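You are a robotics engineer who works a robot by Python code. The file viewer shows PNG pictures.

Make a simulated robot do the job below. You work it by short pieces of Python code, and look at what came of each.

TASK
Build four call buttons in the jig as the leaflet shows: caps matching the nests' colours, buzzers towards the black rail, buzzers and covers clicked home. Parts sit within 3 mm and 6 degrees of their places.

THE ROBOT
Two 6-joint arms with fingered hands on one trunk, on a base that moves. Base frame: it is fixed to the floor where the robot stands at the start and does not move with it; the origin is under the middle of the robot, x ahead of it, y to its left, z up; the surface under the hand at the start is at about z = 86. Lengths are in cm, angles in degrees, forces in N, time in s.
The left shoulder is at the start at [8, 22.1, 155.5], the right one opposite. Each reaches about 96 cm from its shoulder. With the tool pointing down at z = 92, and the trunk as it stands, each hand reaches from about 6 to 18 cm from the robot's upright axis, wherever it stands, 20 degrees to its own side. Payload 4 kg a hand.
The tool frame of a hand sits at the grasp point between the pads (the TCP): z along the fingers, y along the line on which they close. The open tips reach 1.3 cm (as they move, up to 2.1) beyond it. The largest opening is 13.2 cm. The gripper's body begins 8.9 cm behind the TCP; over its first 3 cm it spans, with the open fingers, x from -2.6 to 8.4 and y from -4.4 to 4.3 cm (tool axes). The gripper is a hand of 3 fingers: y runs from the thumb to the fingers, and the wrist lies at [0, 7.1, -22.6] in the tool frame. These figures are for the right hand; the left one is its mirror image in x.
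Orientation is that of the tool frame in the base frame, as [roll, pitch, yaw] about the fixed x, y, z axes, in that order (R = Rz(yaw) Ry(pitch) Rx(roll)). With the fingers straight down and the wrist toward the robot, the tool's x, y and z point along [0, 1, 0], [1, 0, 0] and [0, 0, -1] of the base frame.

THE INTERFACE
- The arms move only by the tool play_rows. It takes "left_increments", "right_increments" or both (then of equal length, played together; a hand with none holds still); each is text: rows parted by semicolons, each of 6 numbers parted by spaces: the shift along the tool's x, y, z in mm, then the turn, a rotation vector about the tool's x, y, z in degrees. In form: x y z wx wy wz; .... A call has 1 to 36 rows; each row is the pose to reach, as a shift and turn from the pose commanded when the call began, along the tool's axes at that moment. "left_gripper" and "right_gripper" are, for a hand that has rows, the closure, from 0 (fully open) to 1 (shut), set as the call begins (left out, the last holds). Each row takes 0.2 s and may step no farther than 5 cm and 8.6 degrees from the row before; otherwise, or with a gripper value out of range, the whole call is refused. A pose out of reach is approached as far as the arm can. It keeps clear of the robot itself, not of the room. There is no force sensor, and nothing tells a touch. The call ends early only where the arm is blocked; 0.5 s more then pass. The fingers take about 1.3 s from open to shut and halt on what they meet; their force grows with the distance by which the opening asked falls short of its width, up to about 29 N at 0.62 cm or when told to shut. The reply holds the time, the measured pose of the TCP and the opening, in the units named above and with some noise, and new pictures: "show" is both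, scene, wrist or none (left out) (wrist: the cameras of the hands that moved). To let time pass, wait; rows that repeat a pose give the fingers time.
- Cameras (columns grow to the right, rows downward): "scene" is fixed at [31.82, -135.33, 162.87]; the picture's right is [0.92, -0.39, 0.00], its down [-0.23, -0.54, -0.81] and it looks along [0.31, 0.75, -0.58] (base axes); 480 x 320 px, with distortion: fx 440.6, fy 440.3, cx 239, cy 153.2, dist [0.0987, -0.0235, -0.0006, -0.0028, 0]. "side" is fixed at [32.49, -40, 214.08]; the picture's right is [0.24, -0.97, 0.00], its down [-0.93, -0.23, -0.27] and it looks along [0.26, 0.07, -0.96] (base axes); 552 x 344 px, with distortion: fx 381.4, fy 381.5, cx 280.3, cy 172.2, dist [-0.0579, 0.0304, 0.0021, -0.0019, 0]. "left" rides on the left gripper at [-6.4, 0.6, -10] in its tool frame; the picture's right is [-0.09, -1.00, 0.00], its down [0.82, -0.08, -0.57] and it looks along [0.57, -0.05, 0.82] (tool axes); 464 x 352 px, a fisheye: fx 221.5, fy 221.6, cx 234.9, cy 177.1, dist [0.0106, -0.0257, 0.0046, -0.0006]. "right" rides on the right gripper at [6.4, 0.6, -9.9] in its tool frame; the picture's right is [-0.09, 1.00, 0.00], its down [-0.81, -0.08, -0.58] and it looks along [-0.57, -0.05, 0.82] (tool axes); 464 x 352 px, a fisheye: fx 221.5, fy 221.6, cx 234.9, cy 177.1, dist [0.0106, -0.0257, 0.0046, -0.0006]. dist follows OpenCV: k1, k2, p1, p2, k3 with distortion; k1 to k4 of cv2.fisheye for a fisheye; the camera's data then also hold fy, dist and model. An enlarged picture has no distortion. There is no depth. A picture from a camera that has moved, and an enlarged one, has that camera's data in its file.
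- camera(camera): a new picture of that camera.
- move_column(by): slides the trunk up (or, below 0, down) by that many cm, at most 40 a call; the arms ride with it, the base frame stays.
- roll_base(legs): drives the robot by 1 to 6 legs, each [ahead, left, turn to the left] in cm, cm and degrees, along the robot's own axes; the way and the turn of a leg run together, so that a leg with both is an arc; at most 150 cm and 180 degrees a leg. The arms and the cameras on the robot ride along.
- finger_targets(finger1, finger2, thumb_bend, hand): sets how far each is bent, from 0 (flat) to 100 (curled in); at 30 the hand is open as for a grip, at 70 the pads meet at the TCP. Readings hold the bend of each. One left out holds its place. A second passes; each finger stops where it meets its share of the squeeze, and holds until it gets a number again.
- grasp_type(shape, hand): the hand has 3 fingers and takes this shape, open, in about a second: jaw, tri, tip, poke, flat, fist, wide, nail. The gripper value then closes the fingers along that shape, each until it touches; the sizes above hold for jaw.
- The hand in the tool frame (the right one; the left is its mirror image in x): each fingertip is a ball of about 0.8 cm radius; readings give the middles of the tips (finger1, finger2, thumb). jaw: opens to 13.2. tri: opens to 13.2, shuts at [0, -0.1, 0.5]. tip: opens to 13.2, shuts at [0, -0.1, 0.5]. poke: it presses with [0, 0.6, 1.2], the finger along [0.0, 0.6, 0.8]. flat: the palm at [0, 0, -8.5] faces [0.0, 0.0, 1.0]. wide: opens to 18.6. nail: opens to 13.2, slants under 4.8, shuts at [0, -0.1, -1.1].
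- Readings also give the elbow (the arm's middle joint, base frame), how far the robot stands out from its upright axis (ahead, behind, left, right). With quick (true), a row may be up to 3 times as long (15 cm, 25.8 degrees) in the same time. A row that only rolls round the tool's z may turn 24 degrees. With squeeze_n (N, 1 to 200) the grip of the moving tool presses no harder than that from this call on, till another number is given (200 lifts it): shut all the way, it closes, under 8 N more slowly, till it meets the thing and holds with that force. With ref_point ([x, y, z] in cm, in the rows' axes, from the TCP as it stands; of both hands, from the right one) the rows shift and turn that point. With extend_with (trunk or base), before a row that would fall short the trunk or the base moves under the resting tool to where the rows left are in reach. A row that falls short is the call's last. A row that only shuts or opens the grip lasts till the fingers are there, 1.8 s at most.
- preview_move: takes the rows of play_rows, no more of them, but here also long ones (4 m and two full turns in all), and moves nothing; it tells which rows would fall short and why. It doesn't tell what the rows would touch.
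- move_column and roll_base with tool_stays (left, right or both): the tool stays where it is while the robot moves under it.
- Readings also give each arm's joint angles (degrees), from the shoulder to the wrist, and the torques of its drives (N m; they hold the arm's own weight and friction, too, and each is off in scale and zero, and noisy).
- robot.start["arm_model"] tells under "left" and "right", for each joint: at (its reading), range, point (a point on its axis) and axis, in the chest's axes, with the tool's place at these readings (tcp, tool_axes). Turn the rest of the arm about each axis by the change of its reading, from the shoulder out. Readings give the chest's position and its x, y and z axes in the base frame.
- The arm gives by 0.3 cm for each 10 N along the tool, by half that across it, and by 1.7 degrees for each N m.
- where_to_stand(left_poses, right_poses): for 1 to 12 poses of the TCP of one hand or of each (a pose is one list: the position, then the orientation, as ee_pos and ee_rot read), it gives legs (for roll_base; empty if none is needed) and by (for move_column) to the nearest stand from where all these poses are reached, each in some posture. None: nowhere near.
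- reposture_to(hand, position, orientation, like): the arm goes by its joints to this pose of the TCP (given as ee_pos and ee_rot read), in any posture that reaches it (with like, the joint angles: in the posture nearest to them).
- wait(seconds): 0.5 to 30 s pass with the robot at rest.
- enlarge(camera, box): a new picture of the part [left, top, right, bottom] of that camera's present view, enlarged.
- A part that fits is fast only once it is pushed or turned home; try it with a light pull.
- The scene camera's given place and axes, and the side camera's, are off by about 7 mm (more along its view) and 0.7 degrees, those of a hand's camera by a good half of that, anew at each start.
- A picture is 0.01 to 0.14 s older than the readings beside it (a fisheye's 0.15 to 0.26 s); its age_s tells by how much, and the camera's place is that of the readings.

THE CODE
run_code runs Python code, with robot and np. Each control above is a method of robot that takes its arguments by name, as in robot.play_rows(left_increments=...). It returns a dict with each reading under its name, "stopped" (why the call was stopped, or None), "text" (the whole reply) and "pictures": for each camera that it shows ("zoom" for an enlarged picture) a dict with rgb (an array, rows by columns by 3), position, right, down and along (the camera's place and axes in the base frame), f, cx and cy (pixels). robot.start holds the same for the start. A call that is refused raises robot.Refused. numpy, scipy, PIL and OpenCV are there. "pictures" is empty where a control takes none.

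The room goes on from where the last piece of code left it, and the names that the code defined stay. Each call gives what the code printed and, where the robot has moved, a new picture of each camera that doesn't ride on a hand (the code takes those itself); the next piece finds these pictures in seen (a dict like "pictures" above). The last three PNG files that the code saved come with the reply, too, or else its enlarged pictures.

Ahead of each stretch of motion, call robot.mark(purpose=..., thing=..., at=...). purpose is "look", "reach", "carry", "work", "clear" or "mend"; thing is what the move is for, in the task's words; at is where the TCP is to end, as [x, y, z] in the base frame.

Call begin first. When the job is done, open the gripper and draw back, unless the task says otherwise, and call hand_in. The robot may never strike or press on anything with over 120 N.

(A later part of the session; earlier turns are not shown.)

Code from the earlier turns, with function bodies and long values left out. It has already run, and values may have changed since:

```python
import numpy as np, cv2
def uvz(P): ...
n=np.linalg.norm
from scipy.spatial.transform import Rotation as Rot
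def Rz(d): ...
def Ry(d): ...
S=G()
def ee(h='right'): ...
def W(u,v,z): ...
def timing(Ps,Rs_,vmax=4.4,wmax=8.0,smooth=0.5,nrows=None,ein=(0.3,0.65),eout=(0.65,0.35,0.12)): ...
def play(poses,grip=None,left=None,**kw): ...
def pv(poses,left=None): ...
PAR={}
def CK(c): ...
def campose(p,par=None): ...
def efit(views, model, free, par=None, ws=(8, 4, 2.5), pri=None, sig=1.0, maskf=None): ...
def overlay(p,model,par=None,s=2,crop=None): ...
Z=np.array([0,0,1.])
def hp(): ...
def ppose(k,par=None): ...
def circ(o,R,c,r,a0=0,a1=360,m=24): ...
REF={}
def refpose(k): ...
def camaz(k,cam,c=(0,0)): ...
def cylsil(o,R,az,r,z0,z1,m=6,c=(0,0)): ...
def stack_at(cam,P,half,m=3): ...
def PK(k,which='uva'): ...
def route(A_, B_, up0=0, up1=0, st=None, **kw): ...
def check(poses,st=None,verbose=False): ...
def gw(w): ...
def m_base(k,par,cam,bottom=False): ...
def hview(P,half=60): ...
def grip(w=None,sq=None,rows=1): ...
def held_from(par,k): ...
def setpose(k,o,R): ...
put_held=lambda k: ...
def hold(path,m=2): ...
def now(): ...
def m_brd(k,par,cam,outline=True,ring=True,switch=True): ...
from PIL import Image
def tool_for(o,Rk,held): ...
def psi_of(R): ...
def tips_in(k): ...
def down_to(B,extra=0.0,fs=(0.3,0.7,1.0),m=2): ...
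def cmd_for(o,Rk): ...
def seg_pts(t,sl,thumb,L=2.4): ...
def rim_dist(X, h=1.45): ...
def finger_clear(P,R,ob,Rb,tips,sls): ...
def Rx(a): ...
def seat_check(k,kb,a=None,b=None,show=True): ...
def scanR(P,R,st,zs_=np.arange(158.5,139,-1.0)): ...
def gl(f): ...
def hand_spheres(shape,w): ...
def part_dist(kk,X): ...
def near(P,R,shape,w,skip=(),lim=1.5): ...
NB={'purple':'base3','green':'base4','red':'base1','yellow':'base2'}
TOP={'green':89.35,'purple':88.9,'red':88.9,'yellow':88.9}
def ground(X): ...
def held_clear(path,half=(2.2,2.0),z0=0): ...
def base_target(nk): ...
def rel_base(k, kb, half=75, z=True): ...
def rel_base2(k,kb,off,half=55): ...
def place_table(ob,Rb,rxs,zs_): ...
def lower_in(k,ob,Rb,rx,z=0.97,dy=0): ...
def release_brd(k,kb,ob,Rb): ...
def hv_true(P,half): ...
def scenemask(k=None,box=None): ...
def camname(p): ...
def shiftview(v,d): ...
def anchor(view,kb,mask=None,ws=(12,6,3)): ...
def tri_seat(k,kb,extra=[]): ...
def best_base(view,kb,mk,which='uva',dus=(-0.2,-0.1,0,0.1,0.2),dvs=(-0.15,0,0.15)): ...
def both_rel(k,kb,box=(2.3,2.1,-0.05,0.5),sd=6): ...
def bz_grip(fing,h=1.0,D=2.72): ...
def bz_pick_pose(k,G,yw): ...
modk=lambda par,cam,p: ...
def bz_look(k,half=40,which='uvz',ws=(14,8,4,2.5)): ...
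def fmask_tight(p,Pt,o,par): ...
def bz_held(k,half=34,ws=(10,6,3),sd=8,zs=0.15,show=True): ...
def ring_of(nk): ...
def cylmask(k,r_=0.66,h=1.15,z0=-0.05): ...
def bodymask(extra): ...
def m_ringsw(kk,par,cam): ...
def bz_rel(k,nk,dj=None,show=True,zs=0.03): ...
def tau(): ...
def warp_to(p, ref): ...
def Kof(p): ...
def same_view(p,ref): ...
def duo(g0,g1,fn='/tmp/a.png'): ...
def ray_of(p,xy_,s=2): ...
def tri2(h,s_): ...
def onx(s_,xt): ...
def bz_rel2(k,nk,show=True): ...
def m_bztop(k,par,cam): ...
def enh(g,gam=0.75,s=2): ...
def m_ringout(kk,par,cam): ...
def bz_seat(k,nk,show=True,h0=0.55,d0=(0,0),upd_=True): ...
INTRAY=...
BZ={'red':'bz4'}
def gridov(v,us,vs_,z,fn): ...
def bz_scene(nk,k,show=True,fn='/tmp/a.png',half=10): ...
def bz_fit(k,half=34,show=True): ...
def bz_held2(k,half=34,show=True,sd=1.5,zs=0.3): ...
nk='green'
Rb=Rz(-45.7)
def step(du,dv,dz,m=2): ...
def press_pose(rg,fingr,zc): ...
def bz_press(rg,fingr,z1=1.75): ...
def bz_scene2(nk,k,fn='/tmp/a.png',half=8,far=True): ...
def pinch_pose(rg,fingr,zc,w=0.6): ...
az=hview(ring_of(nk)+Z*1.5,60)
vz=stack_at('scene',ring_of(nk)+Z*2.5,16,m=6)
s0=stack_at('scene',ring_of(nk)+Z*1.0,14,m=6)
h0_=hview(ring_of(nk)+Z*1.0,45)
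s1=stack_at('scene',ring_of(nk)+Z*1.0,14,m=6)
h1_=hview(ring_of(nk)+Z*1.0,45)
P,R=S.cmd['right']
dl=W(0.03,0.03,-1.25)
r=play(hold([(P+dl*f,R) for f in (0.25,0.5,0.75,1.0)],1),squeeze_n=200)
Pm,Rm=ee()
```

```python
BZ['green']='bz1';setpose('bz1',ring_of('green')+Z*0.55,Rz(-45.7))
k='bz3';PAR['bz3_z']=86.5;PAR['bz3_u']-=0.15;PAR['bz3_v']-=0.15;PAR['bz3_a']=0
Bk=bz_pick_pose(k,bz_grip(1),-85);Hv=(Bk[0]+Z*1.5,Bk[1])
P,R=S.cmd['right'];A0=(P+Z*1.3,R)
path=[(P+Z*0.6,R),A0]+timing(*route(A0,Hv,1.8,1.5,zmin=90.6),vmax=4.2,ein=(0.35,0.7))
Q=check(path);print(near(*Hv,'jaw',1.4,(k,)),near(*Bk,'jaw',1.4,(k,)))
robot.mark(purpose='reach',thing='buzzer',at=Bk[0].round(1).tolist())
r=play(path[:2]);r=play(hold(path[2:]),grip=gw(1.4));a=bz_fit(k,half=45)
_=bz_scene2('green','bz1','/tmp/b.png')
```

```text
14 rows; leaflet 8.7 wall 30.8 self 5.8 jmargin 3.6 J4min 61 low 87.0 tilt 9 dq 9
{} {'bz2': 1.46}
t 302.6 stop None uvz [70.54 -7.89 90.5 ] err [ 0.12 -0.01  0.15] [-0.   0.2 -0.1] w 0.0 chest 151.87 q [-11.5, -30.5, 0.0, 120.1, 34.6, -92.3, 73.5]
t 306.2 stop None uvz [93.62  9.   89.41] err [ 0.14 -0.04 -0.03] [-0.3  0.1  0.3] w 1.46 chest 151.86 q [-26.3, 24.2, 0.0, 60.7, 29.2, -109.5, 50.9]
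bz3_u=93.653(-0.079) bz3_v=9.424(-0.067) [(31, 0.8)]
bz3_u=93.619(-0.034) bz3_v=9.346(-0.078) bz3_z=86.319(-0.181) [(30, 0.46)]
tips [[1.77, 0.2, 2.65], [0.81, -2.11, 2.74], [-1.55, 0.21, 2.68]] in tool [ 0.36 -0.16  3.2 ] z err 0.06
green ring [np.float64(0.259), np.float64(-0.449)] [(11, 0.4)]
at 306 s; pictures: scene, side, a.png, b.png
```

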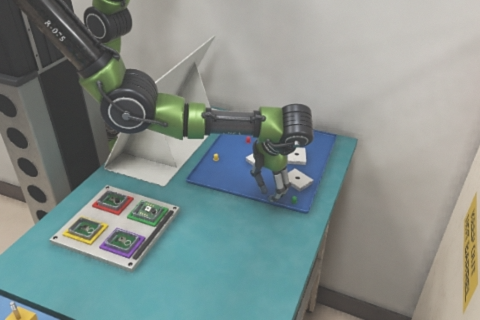

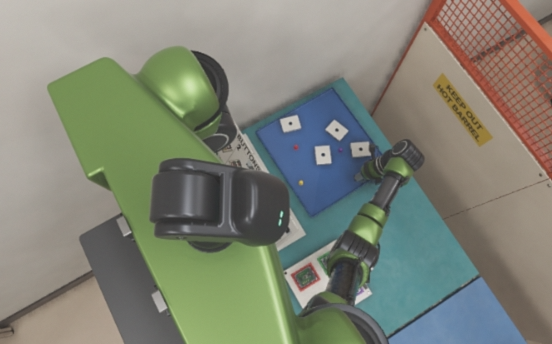

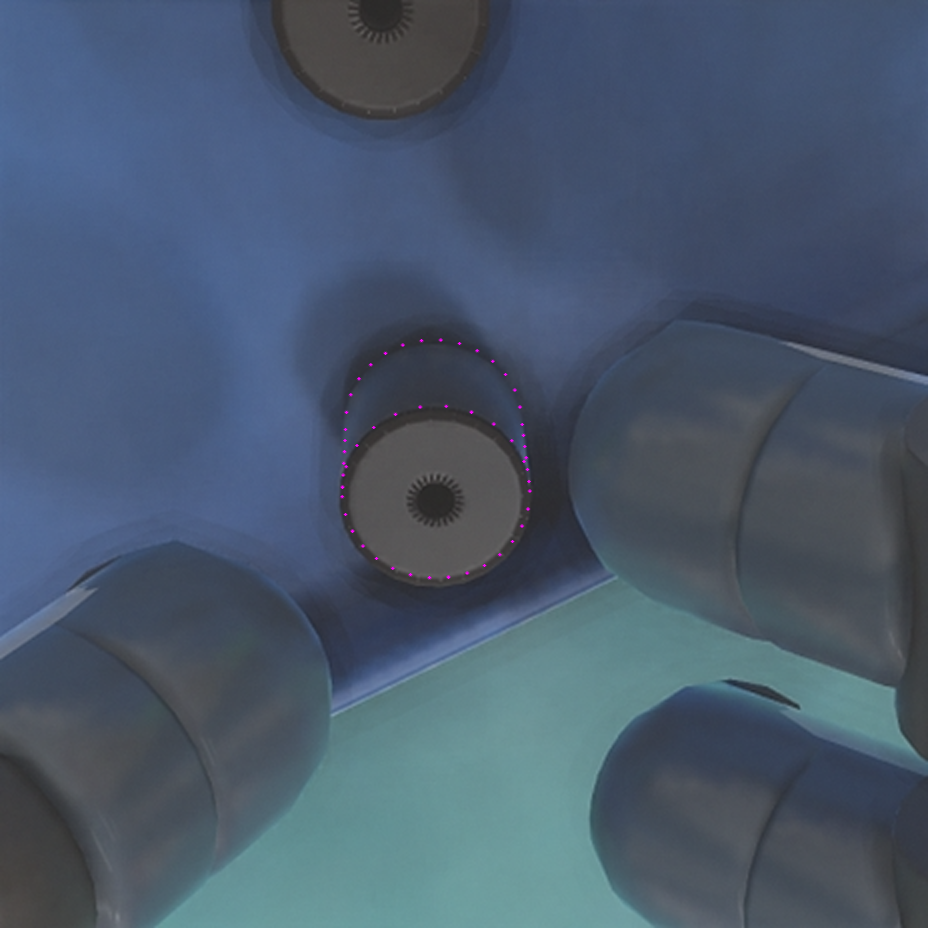

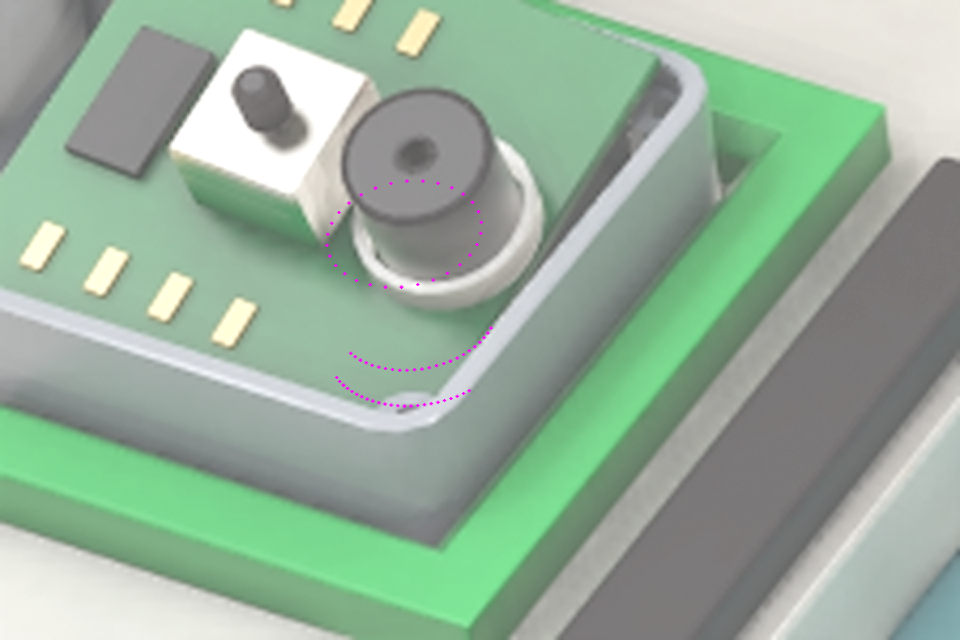

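```python
kr='brd2';kb='base4'
vs=stack_at('scene',ppose(kb)[0]+Z*1.2,18,m=10);Image.fromarray(enh(vs['rgb'],0.9)).save('/tmp/b.png')
vd=stack_at('side',ppose(kb)[0]+Z*1.2,18,m=6);Image.fromarray(enh(vd['rgb'],0.9)).save('/tmp/c.png')
BRD2_OLD={x:PAR[x] for x in PAR if x.startswith('brd2_')}
PAR.update(brd2_rx=17,brd2_ry=0,brd2_z=87.75+0.58,brd2_v=-8.0,brd2_u=68.55)
def mfull(p_,cam,p):
    o,R=ppose(kr,p_);return m_brd(kr,p_,cam)+[circ(o,R,(1.46,0,1.31),0.6,m=30)]+m_base(kb,p_,cam)
Image.fromarray(overlay(vs,mfull,PAR,2)).save('/tmp/a.png')
```

```text
at 306 s; pictures: b.png, c.png, a.png
```

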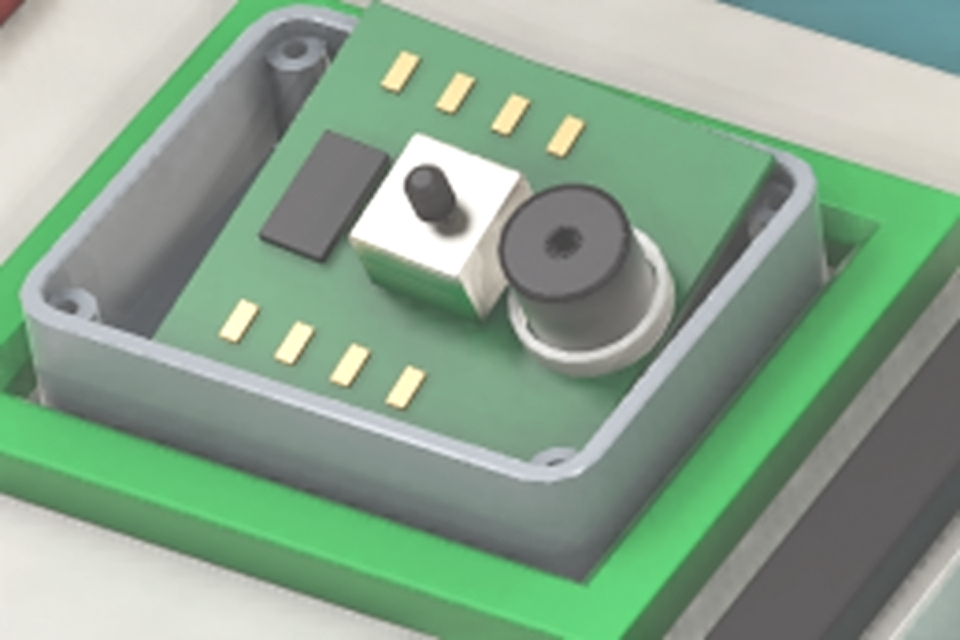

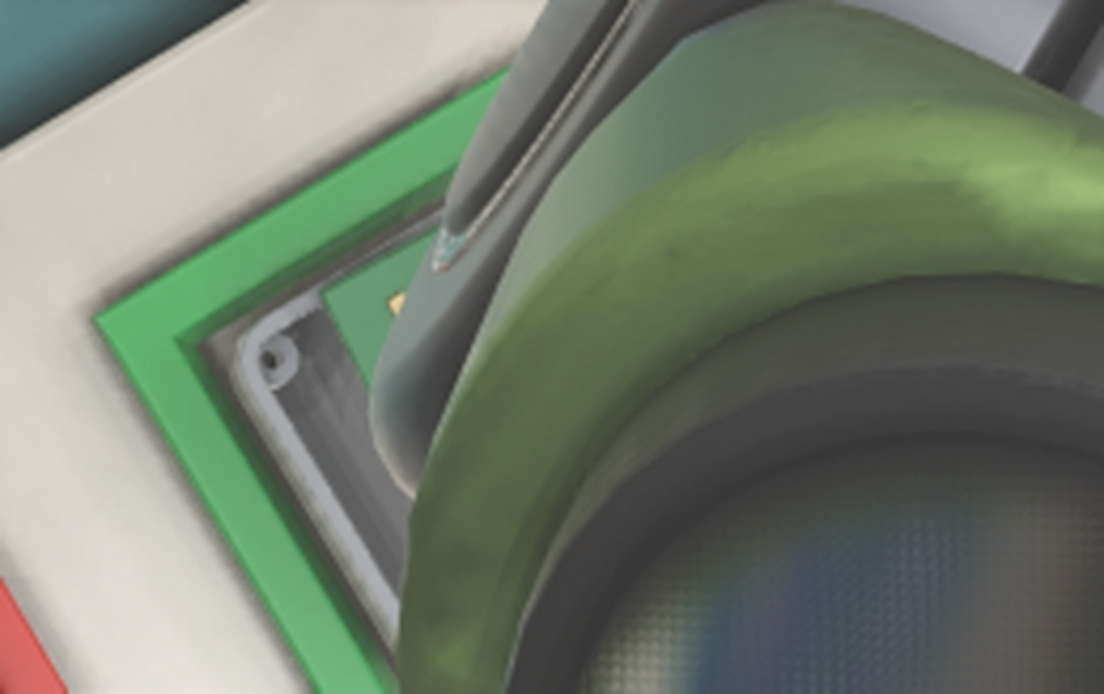

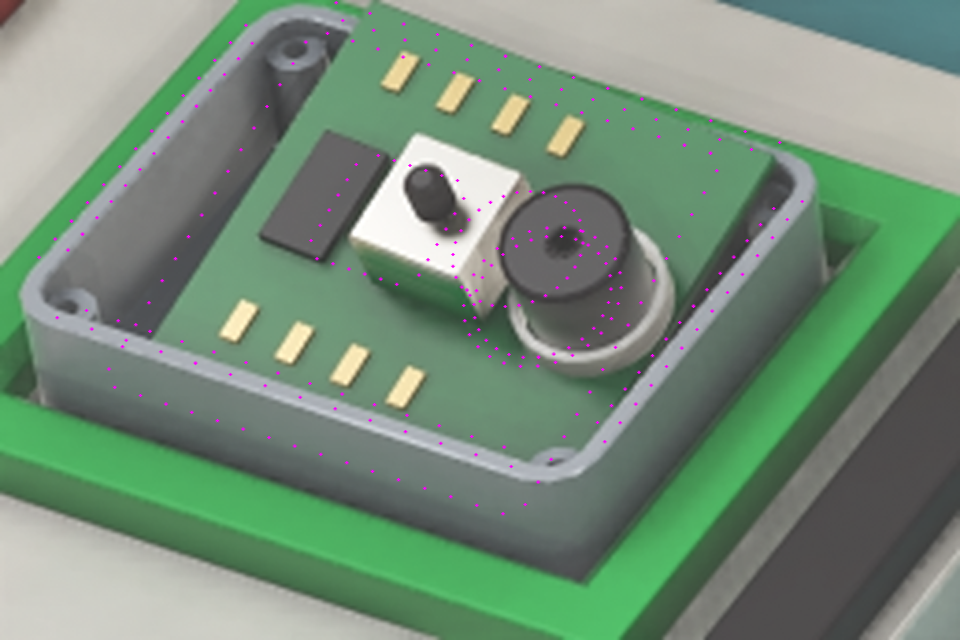

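```python
def m_bzo(k,par,cam):
    o,R=ppose(k,par);az,sl=camaz(k,cam)
    return [circ(o,R,(0,0,1.15),0.6,az+90,az+270,40),circ(o,R,(0,0,0.03),0.6,az-85,az+85,40)]+cylsil(o,R,az,0.6,0.1,1.1)
def msk_tips(p,Pt,o,par):
    P,R=now();ok=np.ones(len(Pt),bool);d=Pt-o;L=n(d,axis=1);d=d/L[:,None]
    for i,t in enumerate(S.r['right_fingertips']):
        for X in seg_pts(t,(52,52,35)[i],i==2)[::4]:
            c=P+R@X;tt=np.clip(d@(c-o),0,L+0.3);ok&=n(o+d*tt[:,None]-c,axis=1)>(0.9,0.9,0.98)[i]
    return ok
def bz_fit2(k,half=34,ws=(10,6,3),z0=None,zs=0.06):
    a=hview(ppose(k)[0]+Z*0.7,half);ze=hp()[0][2]-S.cmd['right'][0][2];z0=z0 or 86.47-ze
    o,Rk=ppose(k);c=campose(a)[0];setpose(k,o+(o-c)*(z0-o[2])/(o[2]-c[2]),Rk)
    REF[k]=ppose(k);mdl=lambda par,cam,p:m_bzo(k,par,cam)
    par,_=efit([a],mdl,PK(k,'uv'),ws=ws,maskf=msk_tips);par,_=efit([a],mdl,PK(k,'uvz'),par=par,ws=(4,3),maskf=msk_tips,pri={k+'_z':(z0,zs)})
    Image.fromarray(overlay(a,mdl,par,2)).save('/tmp/a.png');REF.pop(k);PAR.update(par)
    print(uvz(ppose(k)[0]).round(3),'z0',round(z0,2),efit.info,'tips',tips_in(k),'in tool',held_from(PAR,k)[0].round(2));return a
PAR['bz3_v']-=0.04
a=bz_fit2(k)
```

```text
[93.613  9.352 86.386] z0 86.41 [(57, 0.15)] tips [[1.76, 0.16, 2.51], [0.81, -2.14, 2.6], [-1.56, 0.17, 2.54]] in tool [ 0.39 -0.16  3.06]
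at 306 s; pictures: a.png
```

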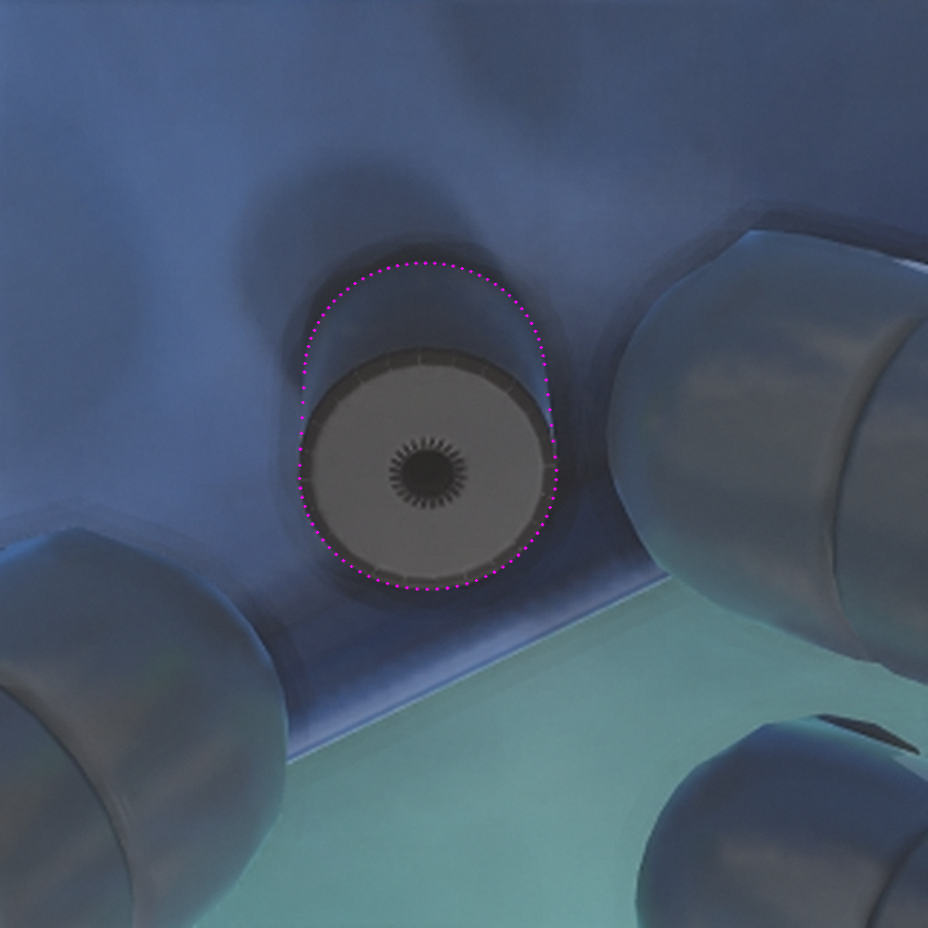

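```python
Bk=bz_pick_pose(k,bz_grip(1,h=1.03),-85)
r=down_to(Bk,extra=0.1);print(tau());a=bz_fit2(k);print(bz_grip(1,h=1.03)[0].round(2))
```

```text
t 307.2 stop None uvz [93.66  8.92 87.88] err [ 0.29 -0.11  0.12] [ 0.   0.2 -0.2] w 1.48 chest 151.87 q [-26.1, 24.7, 0.0, 57.1, 29.3, -106.8, 49.5]
[ 0.5 15.  -0.4  5.9  0.2 -0.  -0. ]
[93.613  9.346 86.189] z0 86.19 [(64, 0.12)] tips [[1.64, 0.01, 1.01], [0.67, -2.28, 1.1], [-1.68, 0.05, 1.06]] in tool [ 0.58 -0.03  1.58]
[ 0.58 -0.04  1.48]
at 307 s; pictures: scene, side, a.png
```

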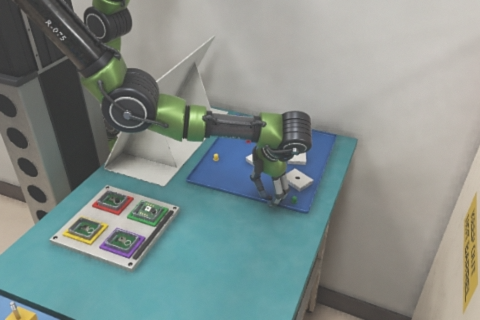

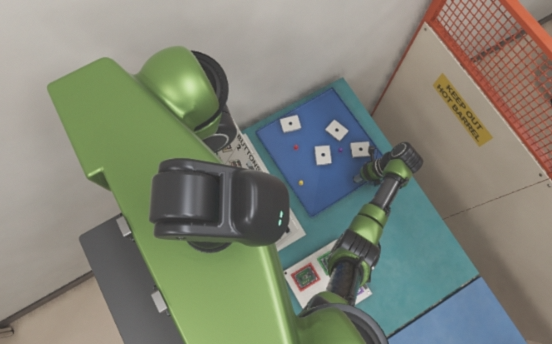

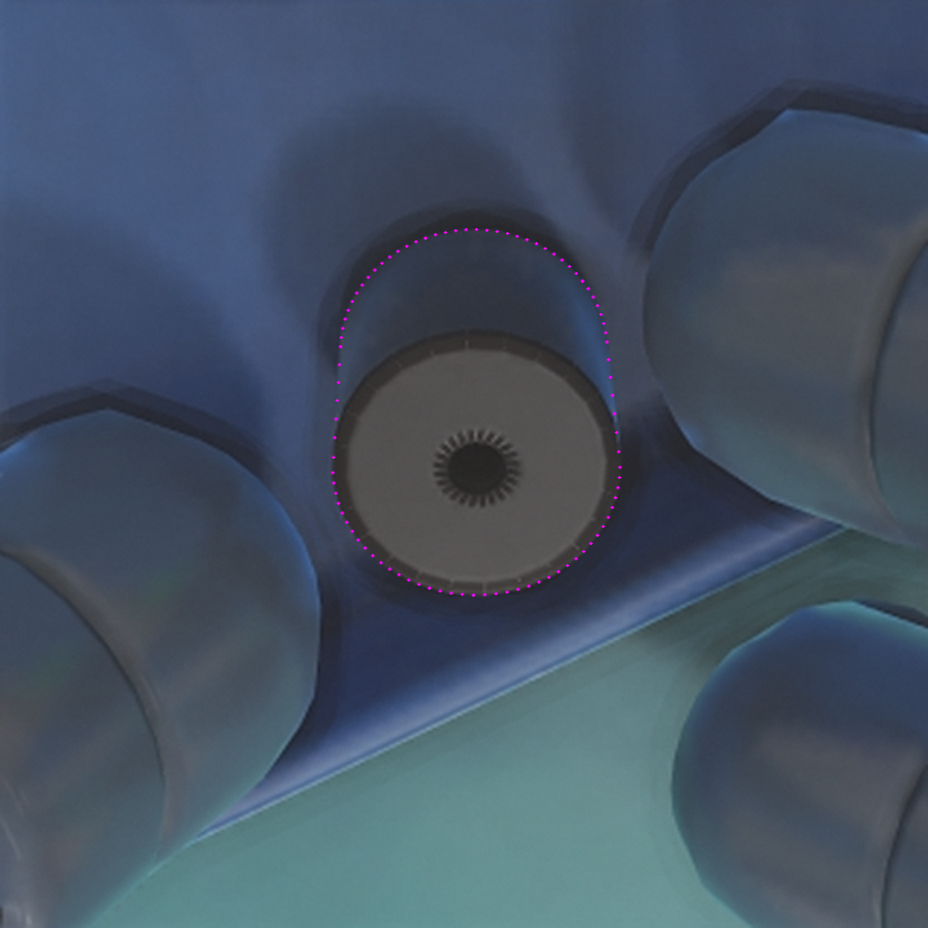

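```python
S.held=held_from(PAR,k)
r=grip(w=0.45,sq=2.5);print(tau());aref=bz_held2(k,sd=0.5,zs=0.05)
```

```text
t 308.3 stop None uvz [93.65  8.91 87.83] err [ 0.27 -0.11  0.07] [ 0.   0.2 -0.2] w 0.89 chest 151.86 q [-26.1, 24.7, 0.0, 57.0, 29.2, -106.7, 49.5]
tips [[1.25, 1.05, 0.5], [-1.14, 1.07, 0.37], [0.06, -1.19, 0.31]]
[ 0.2 14.4 -0.4  6.3  0.3 -0.1  0. ]
[(43, 0.36)] held [ 0.415 -0.105  1.714] change [-0.164 -0.073  0.135] [-0.87 -0.9  -0.04] sd z 0.034 tips [[1.35, 0.32, 1.26], [0.49, -1.91, 1.31], [-1.17, 0.04, 1.38]]
at 308 s; pictures: scene, side, a.png
```

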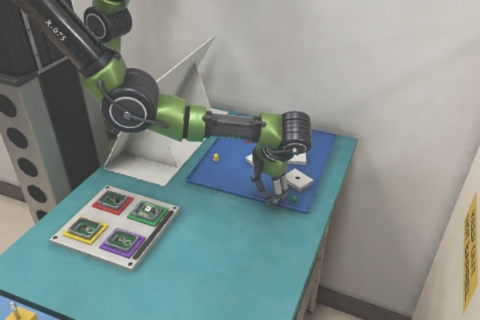

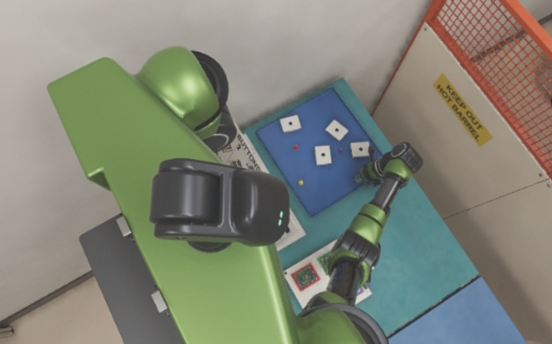

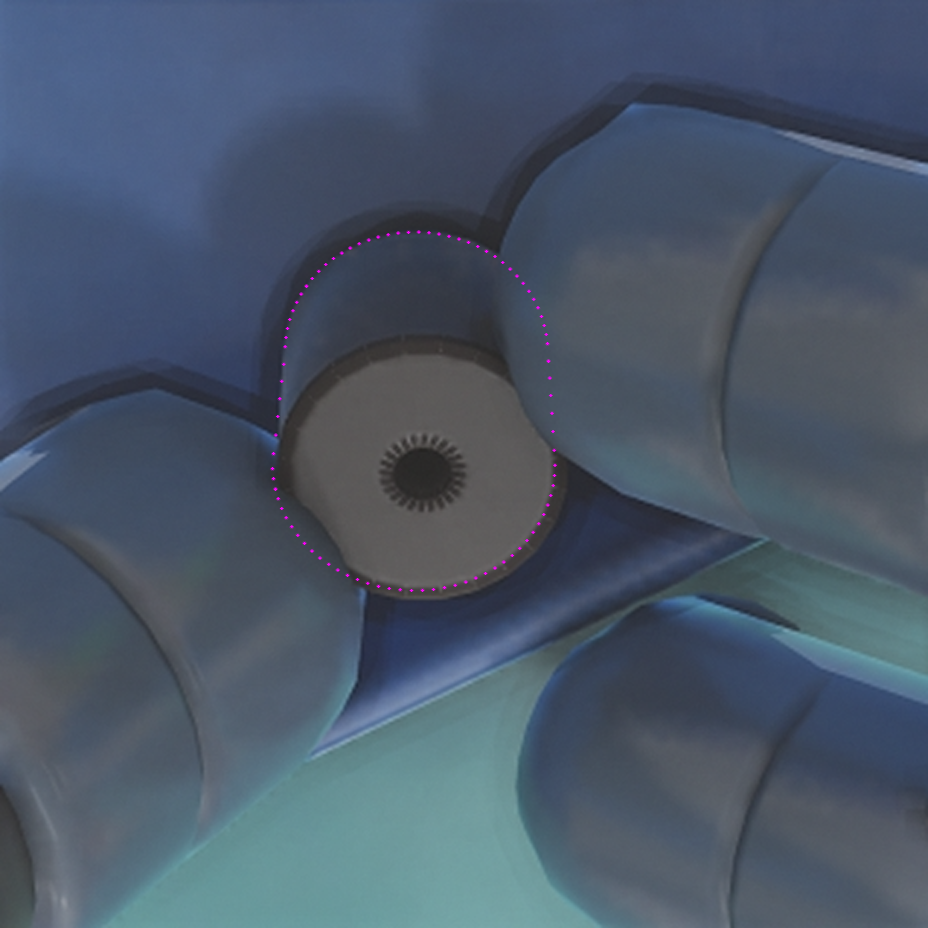

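```python
def m_bzf(k,par,cam,outer=True):
    o,R=ppose(k,par);az,sl=camaz(k,cam);o0,R0_=refpose(k)
    P,T=circ(o,R,(0,0,1.2),par['zt'],m=60);E=[(P,T,'lum',3,-np.cross(T,R0_[:,2]))]
    E.append(circ(o,R,(0,0,0.03),0.6,az-85,az+85,40));E+=cylsil(o,R,az,0.6,0.1,1.0)
    return E
S.held=(np.array([0.58,-0.03,1.58]),Rot.from_rotvec(np.radians([0.87,0.9,0.04])).as_matrix()@S.held[1]);put_held(k)
PAR['zt']=0.545
REF[k]=ppose(k);pz,_=efit([a],lambda par,cam,p:m_bzf(k,par,cam)[:1],['zt']+PK(k,'uv'),ws=(8,4,3));print(pz['zt'],[pz[x]-PAR[x] for x in PK(k,'uv')],efit.info)
Image.fromarray(overlay(a,lambda par,cam,p:m_bzf(k,par,cam),pz,2)).save('/tmp/b.png');REF.pop(k)
PAR['zt']=pz['zt']
def bz_held3(k,half=34,show=True,sd=1.5,zs=0.05,ws=(10,6,3)):
    put_held(k);a=hview(ppose(k)[0]+Z*0.7,half);REF[k]=ppose(k);f=PK(k,['u','v','z','rx','ry']);mdl=lambda par,cam,p:m_bzf(k,par,cam)
    par,sd_=efit([a],mdl,f,ws=ws,pri={k+'_rx':(PAR[k+'_rx'],sd),k+'_ry':(PAR[k+'_ry'],sd),k+'_z':(PAR[k+'_z'],zs)},maskf=msk_tips)
    if show: Image.fromarray(overlay(a,mdl,par,2)).save('/tmp/a.png')
    REF.pop(k);PAR.update(par);h0=S.held;S.held=h=held_from(par,k)
    print(efit.info,'held',h[0].round(3),'change',(h[0]-h0[0]).round(3),np.degrees(Rot.from_matrix(h[1]@h0[1].T).as_rotvec()).round(2),'sd z',round(sd_[k+'_z'],3),'tips',tips_in(k))
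    return a
aref=bz_held3(k,sd=0.5)
```

```text
0.5403666729154729 [np.float64(0.010421287762270026), np.float64(0.025432618333308454)] [(50, 0.14)]
[(52, 0.17)] held [ 0.495 -0.085  1.539] change [-0.085 -0.055 -0.041] [ 0.46 -0.95 -0.02] sd z 0.024 tips [[1.28, 0.27, 1.1], [0.42, -1.96, 1.16], [-1.24, -0.02, 1.17]]
at 308 s; pictures: b.png, a.png
```

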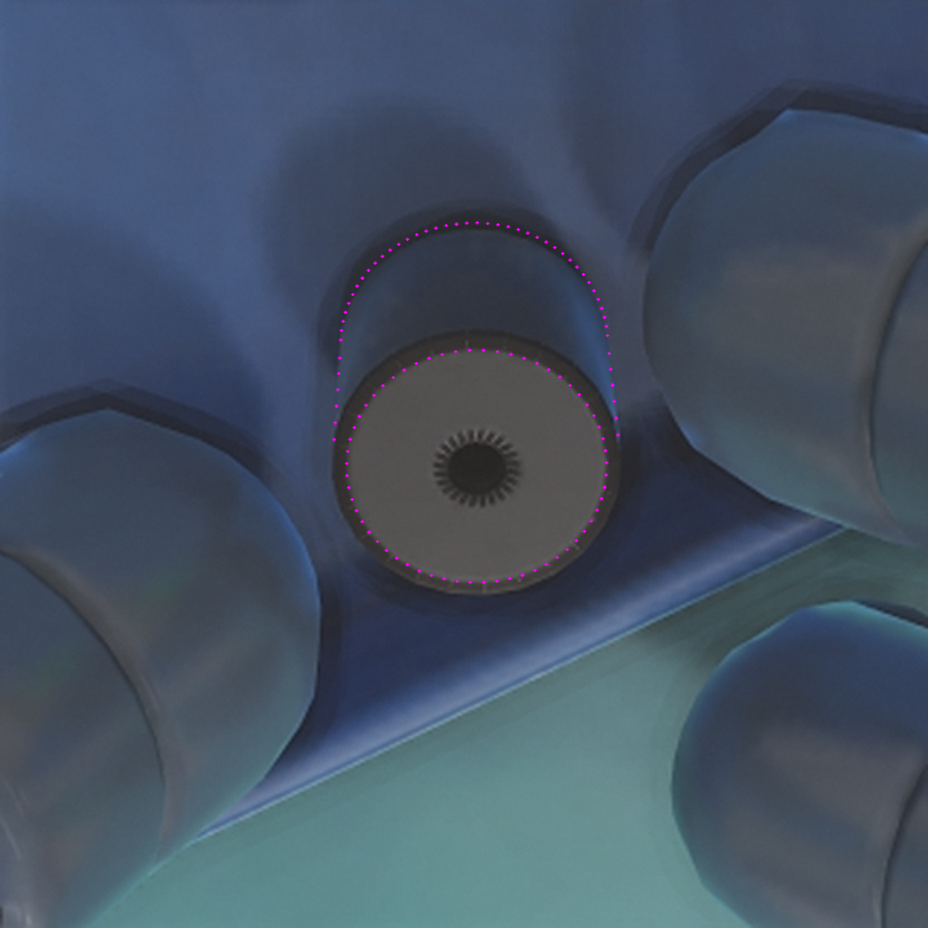

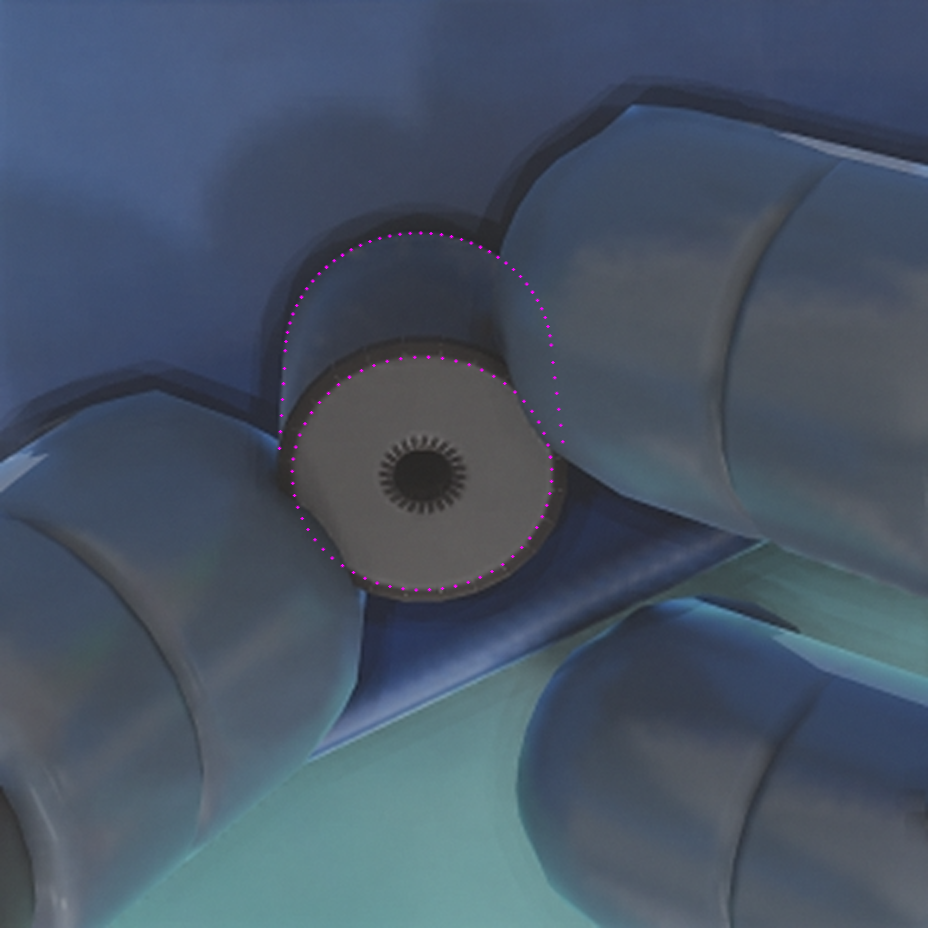

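```python
def m_bzf(k,par,cam,outer=True):
    o,R=ppose(k,par);az,sl=camaz(k,cam);o0,R0_=refpose(k)
    P,T=circ(o,R,(0,0,par['ztz']),par['zt'],m=60);E=[(P,T,'lum',3,-np.cross(T,R0_[:,2]))]
    E.append(circ(o,R,(0,0,0.03),0.6,az-85,az+85,40));E+=cylsil(o,R,az,0.6,0.1,1.0)
    return E
PAR['ztz']=1.145;PAR['zt']=0.543
aref=bz_held3(k,sd=0.5,show=False)
P,R=S.cmd['right'];r=play(hold([(P-Z*0.3,R)],1));print(tau(),r['right_fingertips'])
S.held=(S.held[0]-np.array([0,0,0.06]),S.held[1]);aref=bz_held3(k,sd=0.5,zs=0.15)
```

```text
[(48, 0.15)] held [ 0.525 -0.084  1.473] change [ 0.03   0.001 -0.066] [0.11 0.78 0.03] sd z 0.025 tips [[1.28, 0.26, 1.03], [0.42, -1.97, 1.12], [-1.25, -0.03, 1.11]]
t 308.9 stop None uvz [93.44  8.93 87.88] err [0.14 0.05 0.42] [ 0.1  0.1 -0.2] w 0.91 chest 151.82 q [-26.1, 24.8, 0.0, 56.7, 29.2, -106.5, 49.4]
[ 0.1 13.1 -0.3  4.4  0.1  0.2 -0.1] [[1.25, 1.05, 0.5], [-1.14, 1.07, 0.37], [0.06, -1.19, 0.31]]
[(48, 0.15)] held [ 0.532 -0.069  1.432] change [0.007 0.015 0.019] [ 0.38 -0.38 -0.01] sd z 0.027 tips [[1.25, 0.25, 1.0], [0.39, -1.98, 1.07], [-1.27, -0.03, 1.06]]
at 309 s; pictures: scene, side, a.png
```

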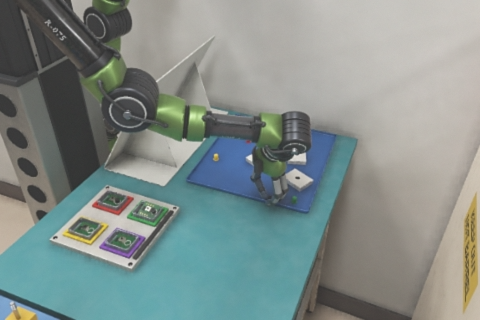

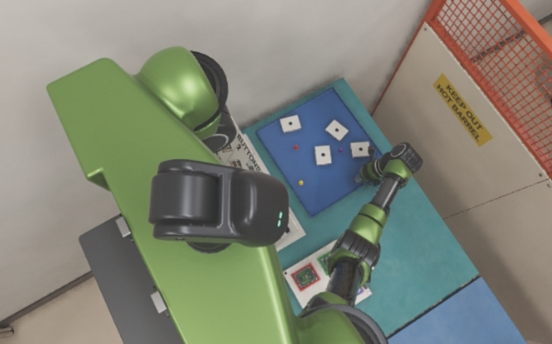

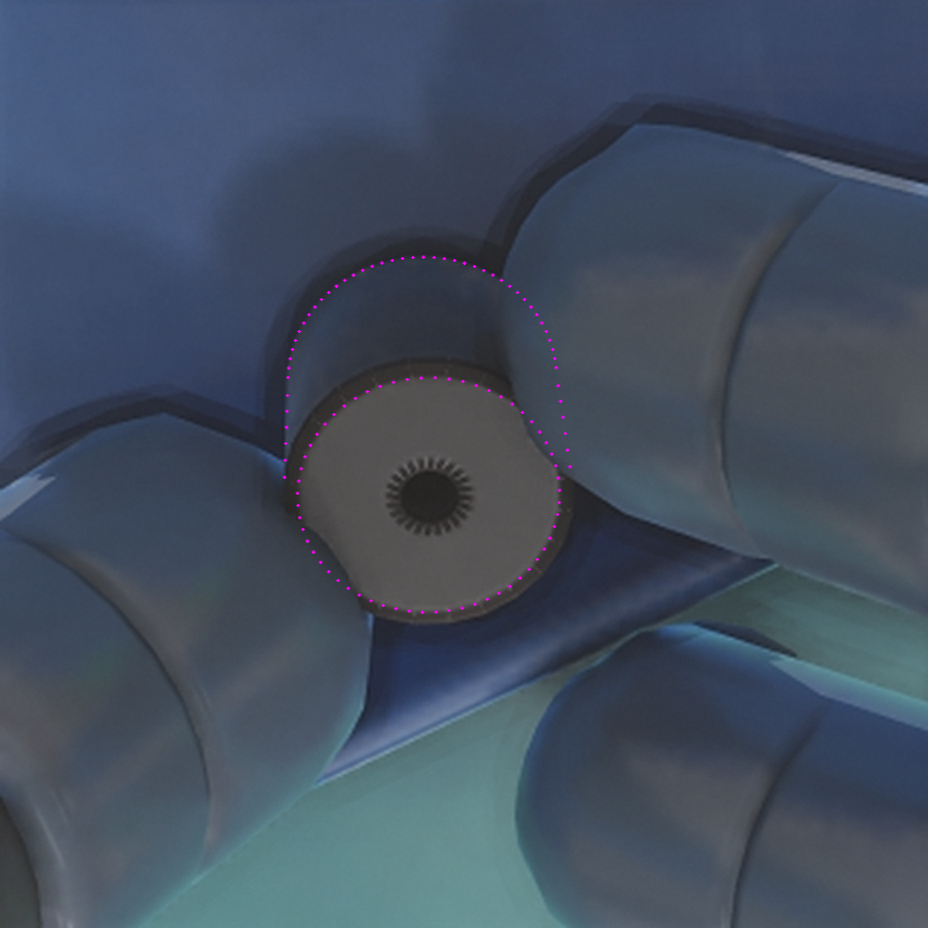

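```python
S.held=(S.held[0]+np.array([-0.01,0,0.02]),S.held[1]@Rz(-85))
nk='purple';kb=NB[nk];TOP['green']=90.2
B=tool_for(ring_of(nk)+Z*1.5+W(-0.1,0,0),Rb@Ry(-9),S.held);print(psi_of(B[1]))
path=timing(*route(S.cmd['right'],B,2.2,1.3,zmin=90.3,wtilt=1.0),vmax=3.4,wmax=7.5,ein=(0.15,0.35,0.7),eout=(0.7,0.45,0.25,0.1))
Q=check(path,verbose=True);print(held_clear(path,(0.6,0.6)),[near(*p,'jaw',0.8,(k,),1.0) for p in path[:8]]);pv(hold(path))
```

```text
64.1080378810336
0 [93.5  8.8 88. ] [ -26.   24.   58.   29. -107.   49.] c9.2 w31.0 s19.0 low85.5 tilt2
1 [93.9  8.9 89. ] [ -26.   25.   59.   29. -109.   49.] c9.3 w30.9 s19.1 low86.6 tilt2
2 [95.9  9.1 90.4] [ -25.   28.   55.   28. -110.   47.] c10.3 w30.6 s20.0 low87.9 tilt2
3 [99.   9.  91.5] [ -24.   35.   46.   24. -110.   39.] c13.0 w30.5 s21.5 low89.1 tilt3
4 [101.7   8.2  92.5] [ -24.   41.   38.   19. -110.   30.] c15.4 w31.0 s22.7 low90.1 tilt4
5 [103.4   7.1  93.1] [ -23.   44.   33.   13. -110.   22.] c17.1 w32.0 s23.4 low90.7 tilt5
6 [104.5   5.9  93.4] [ -22.   46.   31.    8. -110.   13.] c18.1 w33.3 s23.8 low90.9 tilt5
7 [105.4   4.6  93.6] [ -22.   46.   30.    3. -110.    5.] c18.6 w34.8 s24.0 low91.0 tilt6
8 [106.    3.3  93.5] [ -21.   46.   30.   -3. -110.   -3.] c18.7 w36.5 s24.1 low91.0 tilt6
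9 [106.3   1.9  93.4] [ -20.   45.   32.   -8. -110.  -12.] c18.5 w37.2 s24.0 low90.9 tilt6
10 [106.5   0.3  93.3] [ -20.   43.   35.  -13. -110.  -20.] c18.0 w38.1 s23.8 low90.8 tilt6
11 [106.3  -1.4  93.1] [ -19.   41.   39.  -18. -110.  -29.] c17.3 w39.1 s23.4 low90.6 tilt5
12 [105.8  -3.4  92.9] [ -18.   38.   44.  -23. -110.  -38.] c16.3 w40.4 s22.8 low90.4 tilt4
13 [104.6  -5.7  92.7] [ -17.   33.   52.  -28. -110.  -48.] c14.7 w42.0 s22.0 low90.3 tilt3
14 [102.6  -8.3  92.7] [ -16.   27.   61.  -33. -110.  -58.] c13.1 w44.0 s20.7 low90.2 tilt1
15 [100.1 -10.6  92.7] [ -14.   21.   70.  -36. -110.  -66.] c12.0 w45.8 s19.4 low90.3 tilt0
16 [ 97.3 -12.5  92.9] [ -13.   15.   79.  -38. -110.  -71.] c11.7 w47.5 s17.9 low90.5 tilt0
17 [ 94.3 -14.   93. ] [ -13.    9.   87.  -39. -110.  -75.] c12.1 w49.0 s16.5 low90.6 tilt0
18 [ 91.1 -15.2  93.2] [ -12.    4.   95.  -39. -110.  -77.] c13.2 w50.3 s15.0 low90.8 tilt1
19 [ 87.9 -16.1  93.3] [ -11.   -2.  102.  -39. -110.  -77.] c13.7 w51.4 s13.5 low90.8 tilt2
20 [ 84.5 -16.8  93.3] [ -11.   -8.  108.  -38. -109.  -76.] c13.8 w52.4 s10.7 low90.8 tilt4
21 [ 81.2 -17.3  93.2] [ -11.  -14.  113.  -37. -109.  -73.] c14.6 w53.3 s8.3 low90.7 tilt5
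22 [ 77.8 -17.6  93. ] [ -11.  -19.  117.  -35. -108.  -69.] c14.8 w53.9 s6.6 low90.4 tilt7
23 [ 74.4 -17.9  92.5] [ -11.  -25.  120.  -33. -107.  -63.] c13.8 w54.5 s5.8 low89.9 tilt8
24 [ 72.1 -18.2  92. ] [ -11.  -29.  122.  -32. -107.  -59.] c12.8 w54.9 s5.8 low89.4 tilt9
25 [ 70.8 -18.3  91.3] [ -11.  -31.  122.  -31. -106.  -56.] c12.3 w55.1 s6.0 low88.7 tilt9
26 [ 70.3 -18.4  90.7] [ -11.  -31.  121.  -31. -105.  -54.] c12.1 w55.2 s6.1 low88.1 tilt9
27 [ 70.1 -18.4  90.4] [ -11.  -32.  121.  -31. -104.  -54.] c12.0 w55.2 s6.2 low87.8 tilt9
28 rows; leaflet 9.2 wall 30.5 self 5.8 jmargin 4.6 J4min 30 low 85.5 tilt 9 dq 10
[-1.5 -0.5  0.9  2.   3.   3.6  3.9  4.   5.5  5.4  5.3  5.1  4.9  4.7
  4.7  4.7  4.9  5.   5.2  5.3  5.3  5.2  3.1  2.6  1.5  0.8 -0.3 -0.6] [{}, {}, {}, {}, {}, {}, {}, {}]
every row is in reach
right fingertips at the last pose, as now bent (base frame): [[36.7, -61.6, 89.9], [37.3, -63.9, 90.3], [34.9, -63.4, 90.0]]
at 309 s; pictures: scene, side
```

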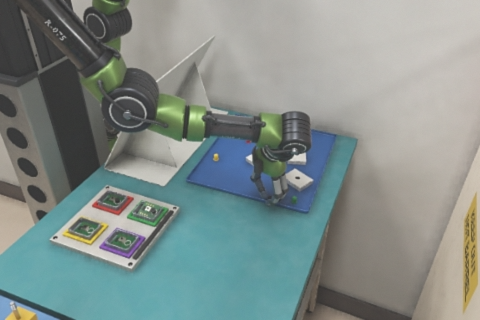

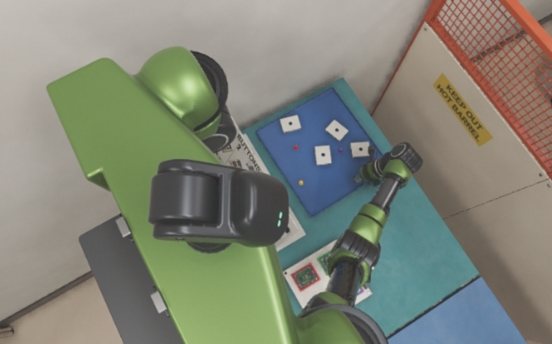

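```python
path=timing(*route(S.cmd['right'],B,2.2,1.3,zmin=90.3,wtilt=0.15),vmax=3.4,wmax=7.5,ein=(0.15,0.35,0.7),eout=(0.7,0.45,0.25,0.1))
Q=check(path,verbose=True);print(held_clear(path,(0.6,0.6)),[near(*p,'jaw',0.8,(k,),1.0) for p in path[:8]]);pv(hold(path))
```

```text
0 [93.4  8.8 88. ] [ -26.   24.   59.   29. -107.   49.] c9.1 w31.0 s18.9 low85.5 tilt2
1 [93.4  8.8 89.1] [ -26.   22.   63.   29. -109.   50.] c8.9 w31.1 s18.6 low86.7 tilt3
2 [93.2  8.5 91.1] [ -26.   18.   73.   29. -110.   50.] c8.6 w31.7 s17.7 low88.5 tilt8
3 [92.4  7.5 92.7] [ -26.   12.   85.   26. -110.   47.] c9.4 w33.0 s16.3 low89.8 tilt15
4 [90.7  5.7 93.8] [ -26.    5.   95.   23. -110.   41.] c9.7 w35.0 s14.9 low90.6 tilt21
5 [88.8  3.6 94.3] [ -25.   -1.  102.   19. -110.   34.] c9.9 w37.3 s13.6 low90.8 tilt26
6 [86.8  1.2 94.4] [ -24.   -6.  108.   14. -110.   25.] c10.8 w39.7 s11.6 low90.7 tilt28
7 [84.9 -1.1 94.3] [ -23.  -11.  112.   10. -110.   16.] c11.6 w42.1 s10.1 low90.5 tilt30
8 [83.1 -3.3 94.3] [ -22.  -15.  116.    5. -110.    7.] c12.0 w44.6 s9.0 low90.3 tilt30
9 [81.2 -5.5 94.2] [ -21.  -19.  119.   -0. -110.   -2.] c11.9 w47.0 s8.2 low90.3 tilt30
10 [79.4 -7.7 94.3] [ -19.  -22.  121.   -5. -110.  -11.] c12.0 w49.5 s7.6 low90.4 tilt29
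11 [77.6 -9.9 94.3] [ -17.  -25.  123.  -10. -110.  -20.] c11.9 w52.0 s7.2 low90.6 tilt27
12 [ 75.8 -12.   94.4] [ -16.  -27.  125.  -15. -110.  -29.] c12.0 w53.1 s6.9 low90.8 tilt24
13 [ 74.1 -14.1  94.2] [ -14.  -29.  126.  -20. -109.  -38.] c12.2 w54.0 s6.6 low90.9 tilt20
14 [ 72.3 -16.1  93.5] [ -13.  -31.  126.  -25. -108.  -46.] c12.2 w54.7 s6.4 low90.5 tilt16
15 [ 71.1 -17.4  92.6] [ -12.  -31.  124.  -28. -107.  -51.] c12.2 w55.0 s6.3 low89.8 tilt13
16 [ 70.4 -18.1  91.5] [ -12.  -32.  122.  -30. -106.  -53.] c12.1 w55.1 s6.2 low88.8 tilt10
17 [ 70.2 -18.3  90.7] [ -11.  -32.  121.  -30. -105.  -53.] c12.0 w55.2 s6.2 low88.1 tilt10
18 [ 70.1 -18.4  90.4] [ -11.  -32.  121.  -31. -104.  -54.] c12.0 w55.2 s6.2 low87.8 tilt9
19 rows; leaflet 8.6 wall 31.0 self 6.2 jmargin 4.8 J4min 59 low 85.5 tilt 30 dq 12
[-1.5 -0.3  1.6  3.2  4.3  5.2  6.4  6.3  6.1  6.1  6.1  4.3  4.3  4.1
  2.9  2.   0.5 -0.2 -0.6] [{}, {}, {}, {}, {}, {}, {}, {}]
every row is in reach
right fingertips at the last pose, as now bent (base frame): [[36.7, -61.6, 89.9], [37.3, -63.9, 90.3], [34.9, -63.4, 90.0]]
at 309 s; pictures: scene, side
```

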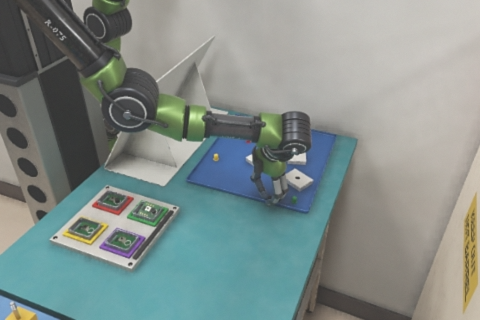

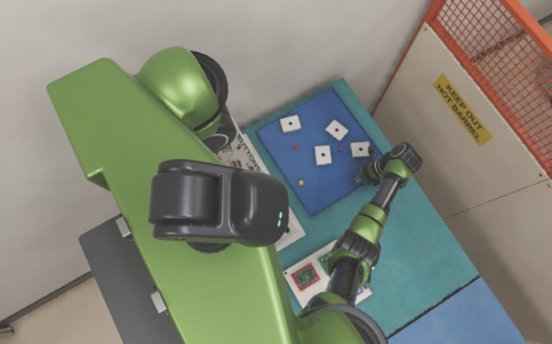

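```python
robot.mark(purpose='carry',thing='buzzer',at=B[0].round(1).tolist())
r=play(hold(path));print(r['right_fingertips'],tau())
INTRAY.remove(k)
a=bz_held3(k,sd=3,zs=0.05,show=False);duo(aref['rgb'],same_view(a,aref),'/tmp/b.png')
d=bz_rel2(k,nk)
Image.fromarray(enh(stack_at('scene',ring_of(nk)+Z*1.5,12,m=8)['rgb'],0.7)).save('/tmp/c.png')
```

```text
t 314.0 stop None uvz [ 70.29 -18.11  90.55] err [0.38 0.06 0.16] [-0.1 -0.2 -0. ] w 0.91 chest 151.84 q [-12.4, -31.3, 0.0, 120.6, -30.4, -105.0, -52.7]
[[1.25, 1.05, 0.5], [-1.14, 1.07, 0.37], [0.06, -1.19, 0.31]] [-0.1 -0.9 -0.4  6.4 -0.4 -0.2  0.1]
[(51, 0.22)] held [ 0.503 -0.091  1.529] change [-0.019 -0.022  0.077] [ 0.84 -0.04 -0.05] sd z 0.024 tips [[-0.16, 1.28, 1.12], [1.98, 0.23, 1.19], [-0.1, -1.26, 1.14]]
jig shift {'ju': 0.041, 'jv': -0.019, 'jz': -0.161} [(102, 0.31)]
board [np.float64(0.066), np.float64(0.048)] [(30, 0.37)]
buzzer vs ring [-0.176 -0.054  1.582] tilt [-0.9 -9.1 -0. ]
tips [[-0.51, 1.25, 2.64], [1.6, 0.19, 3.06], [-0.46, -1.3, 2.71]] tau [-0.1 -0.9 -0.4  6.4 -0.4 -0.2  0.1]
at 314 s; pictures: scene, side, b.png, a.png, c.png
```

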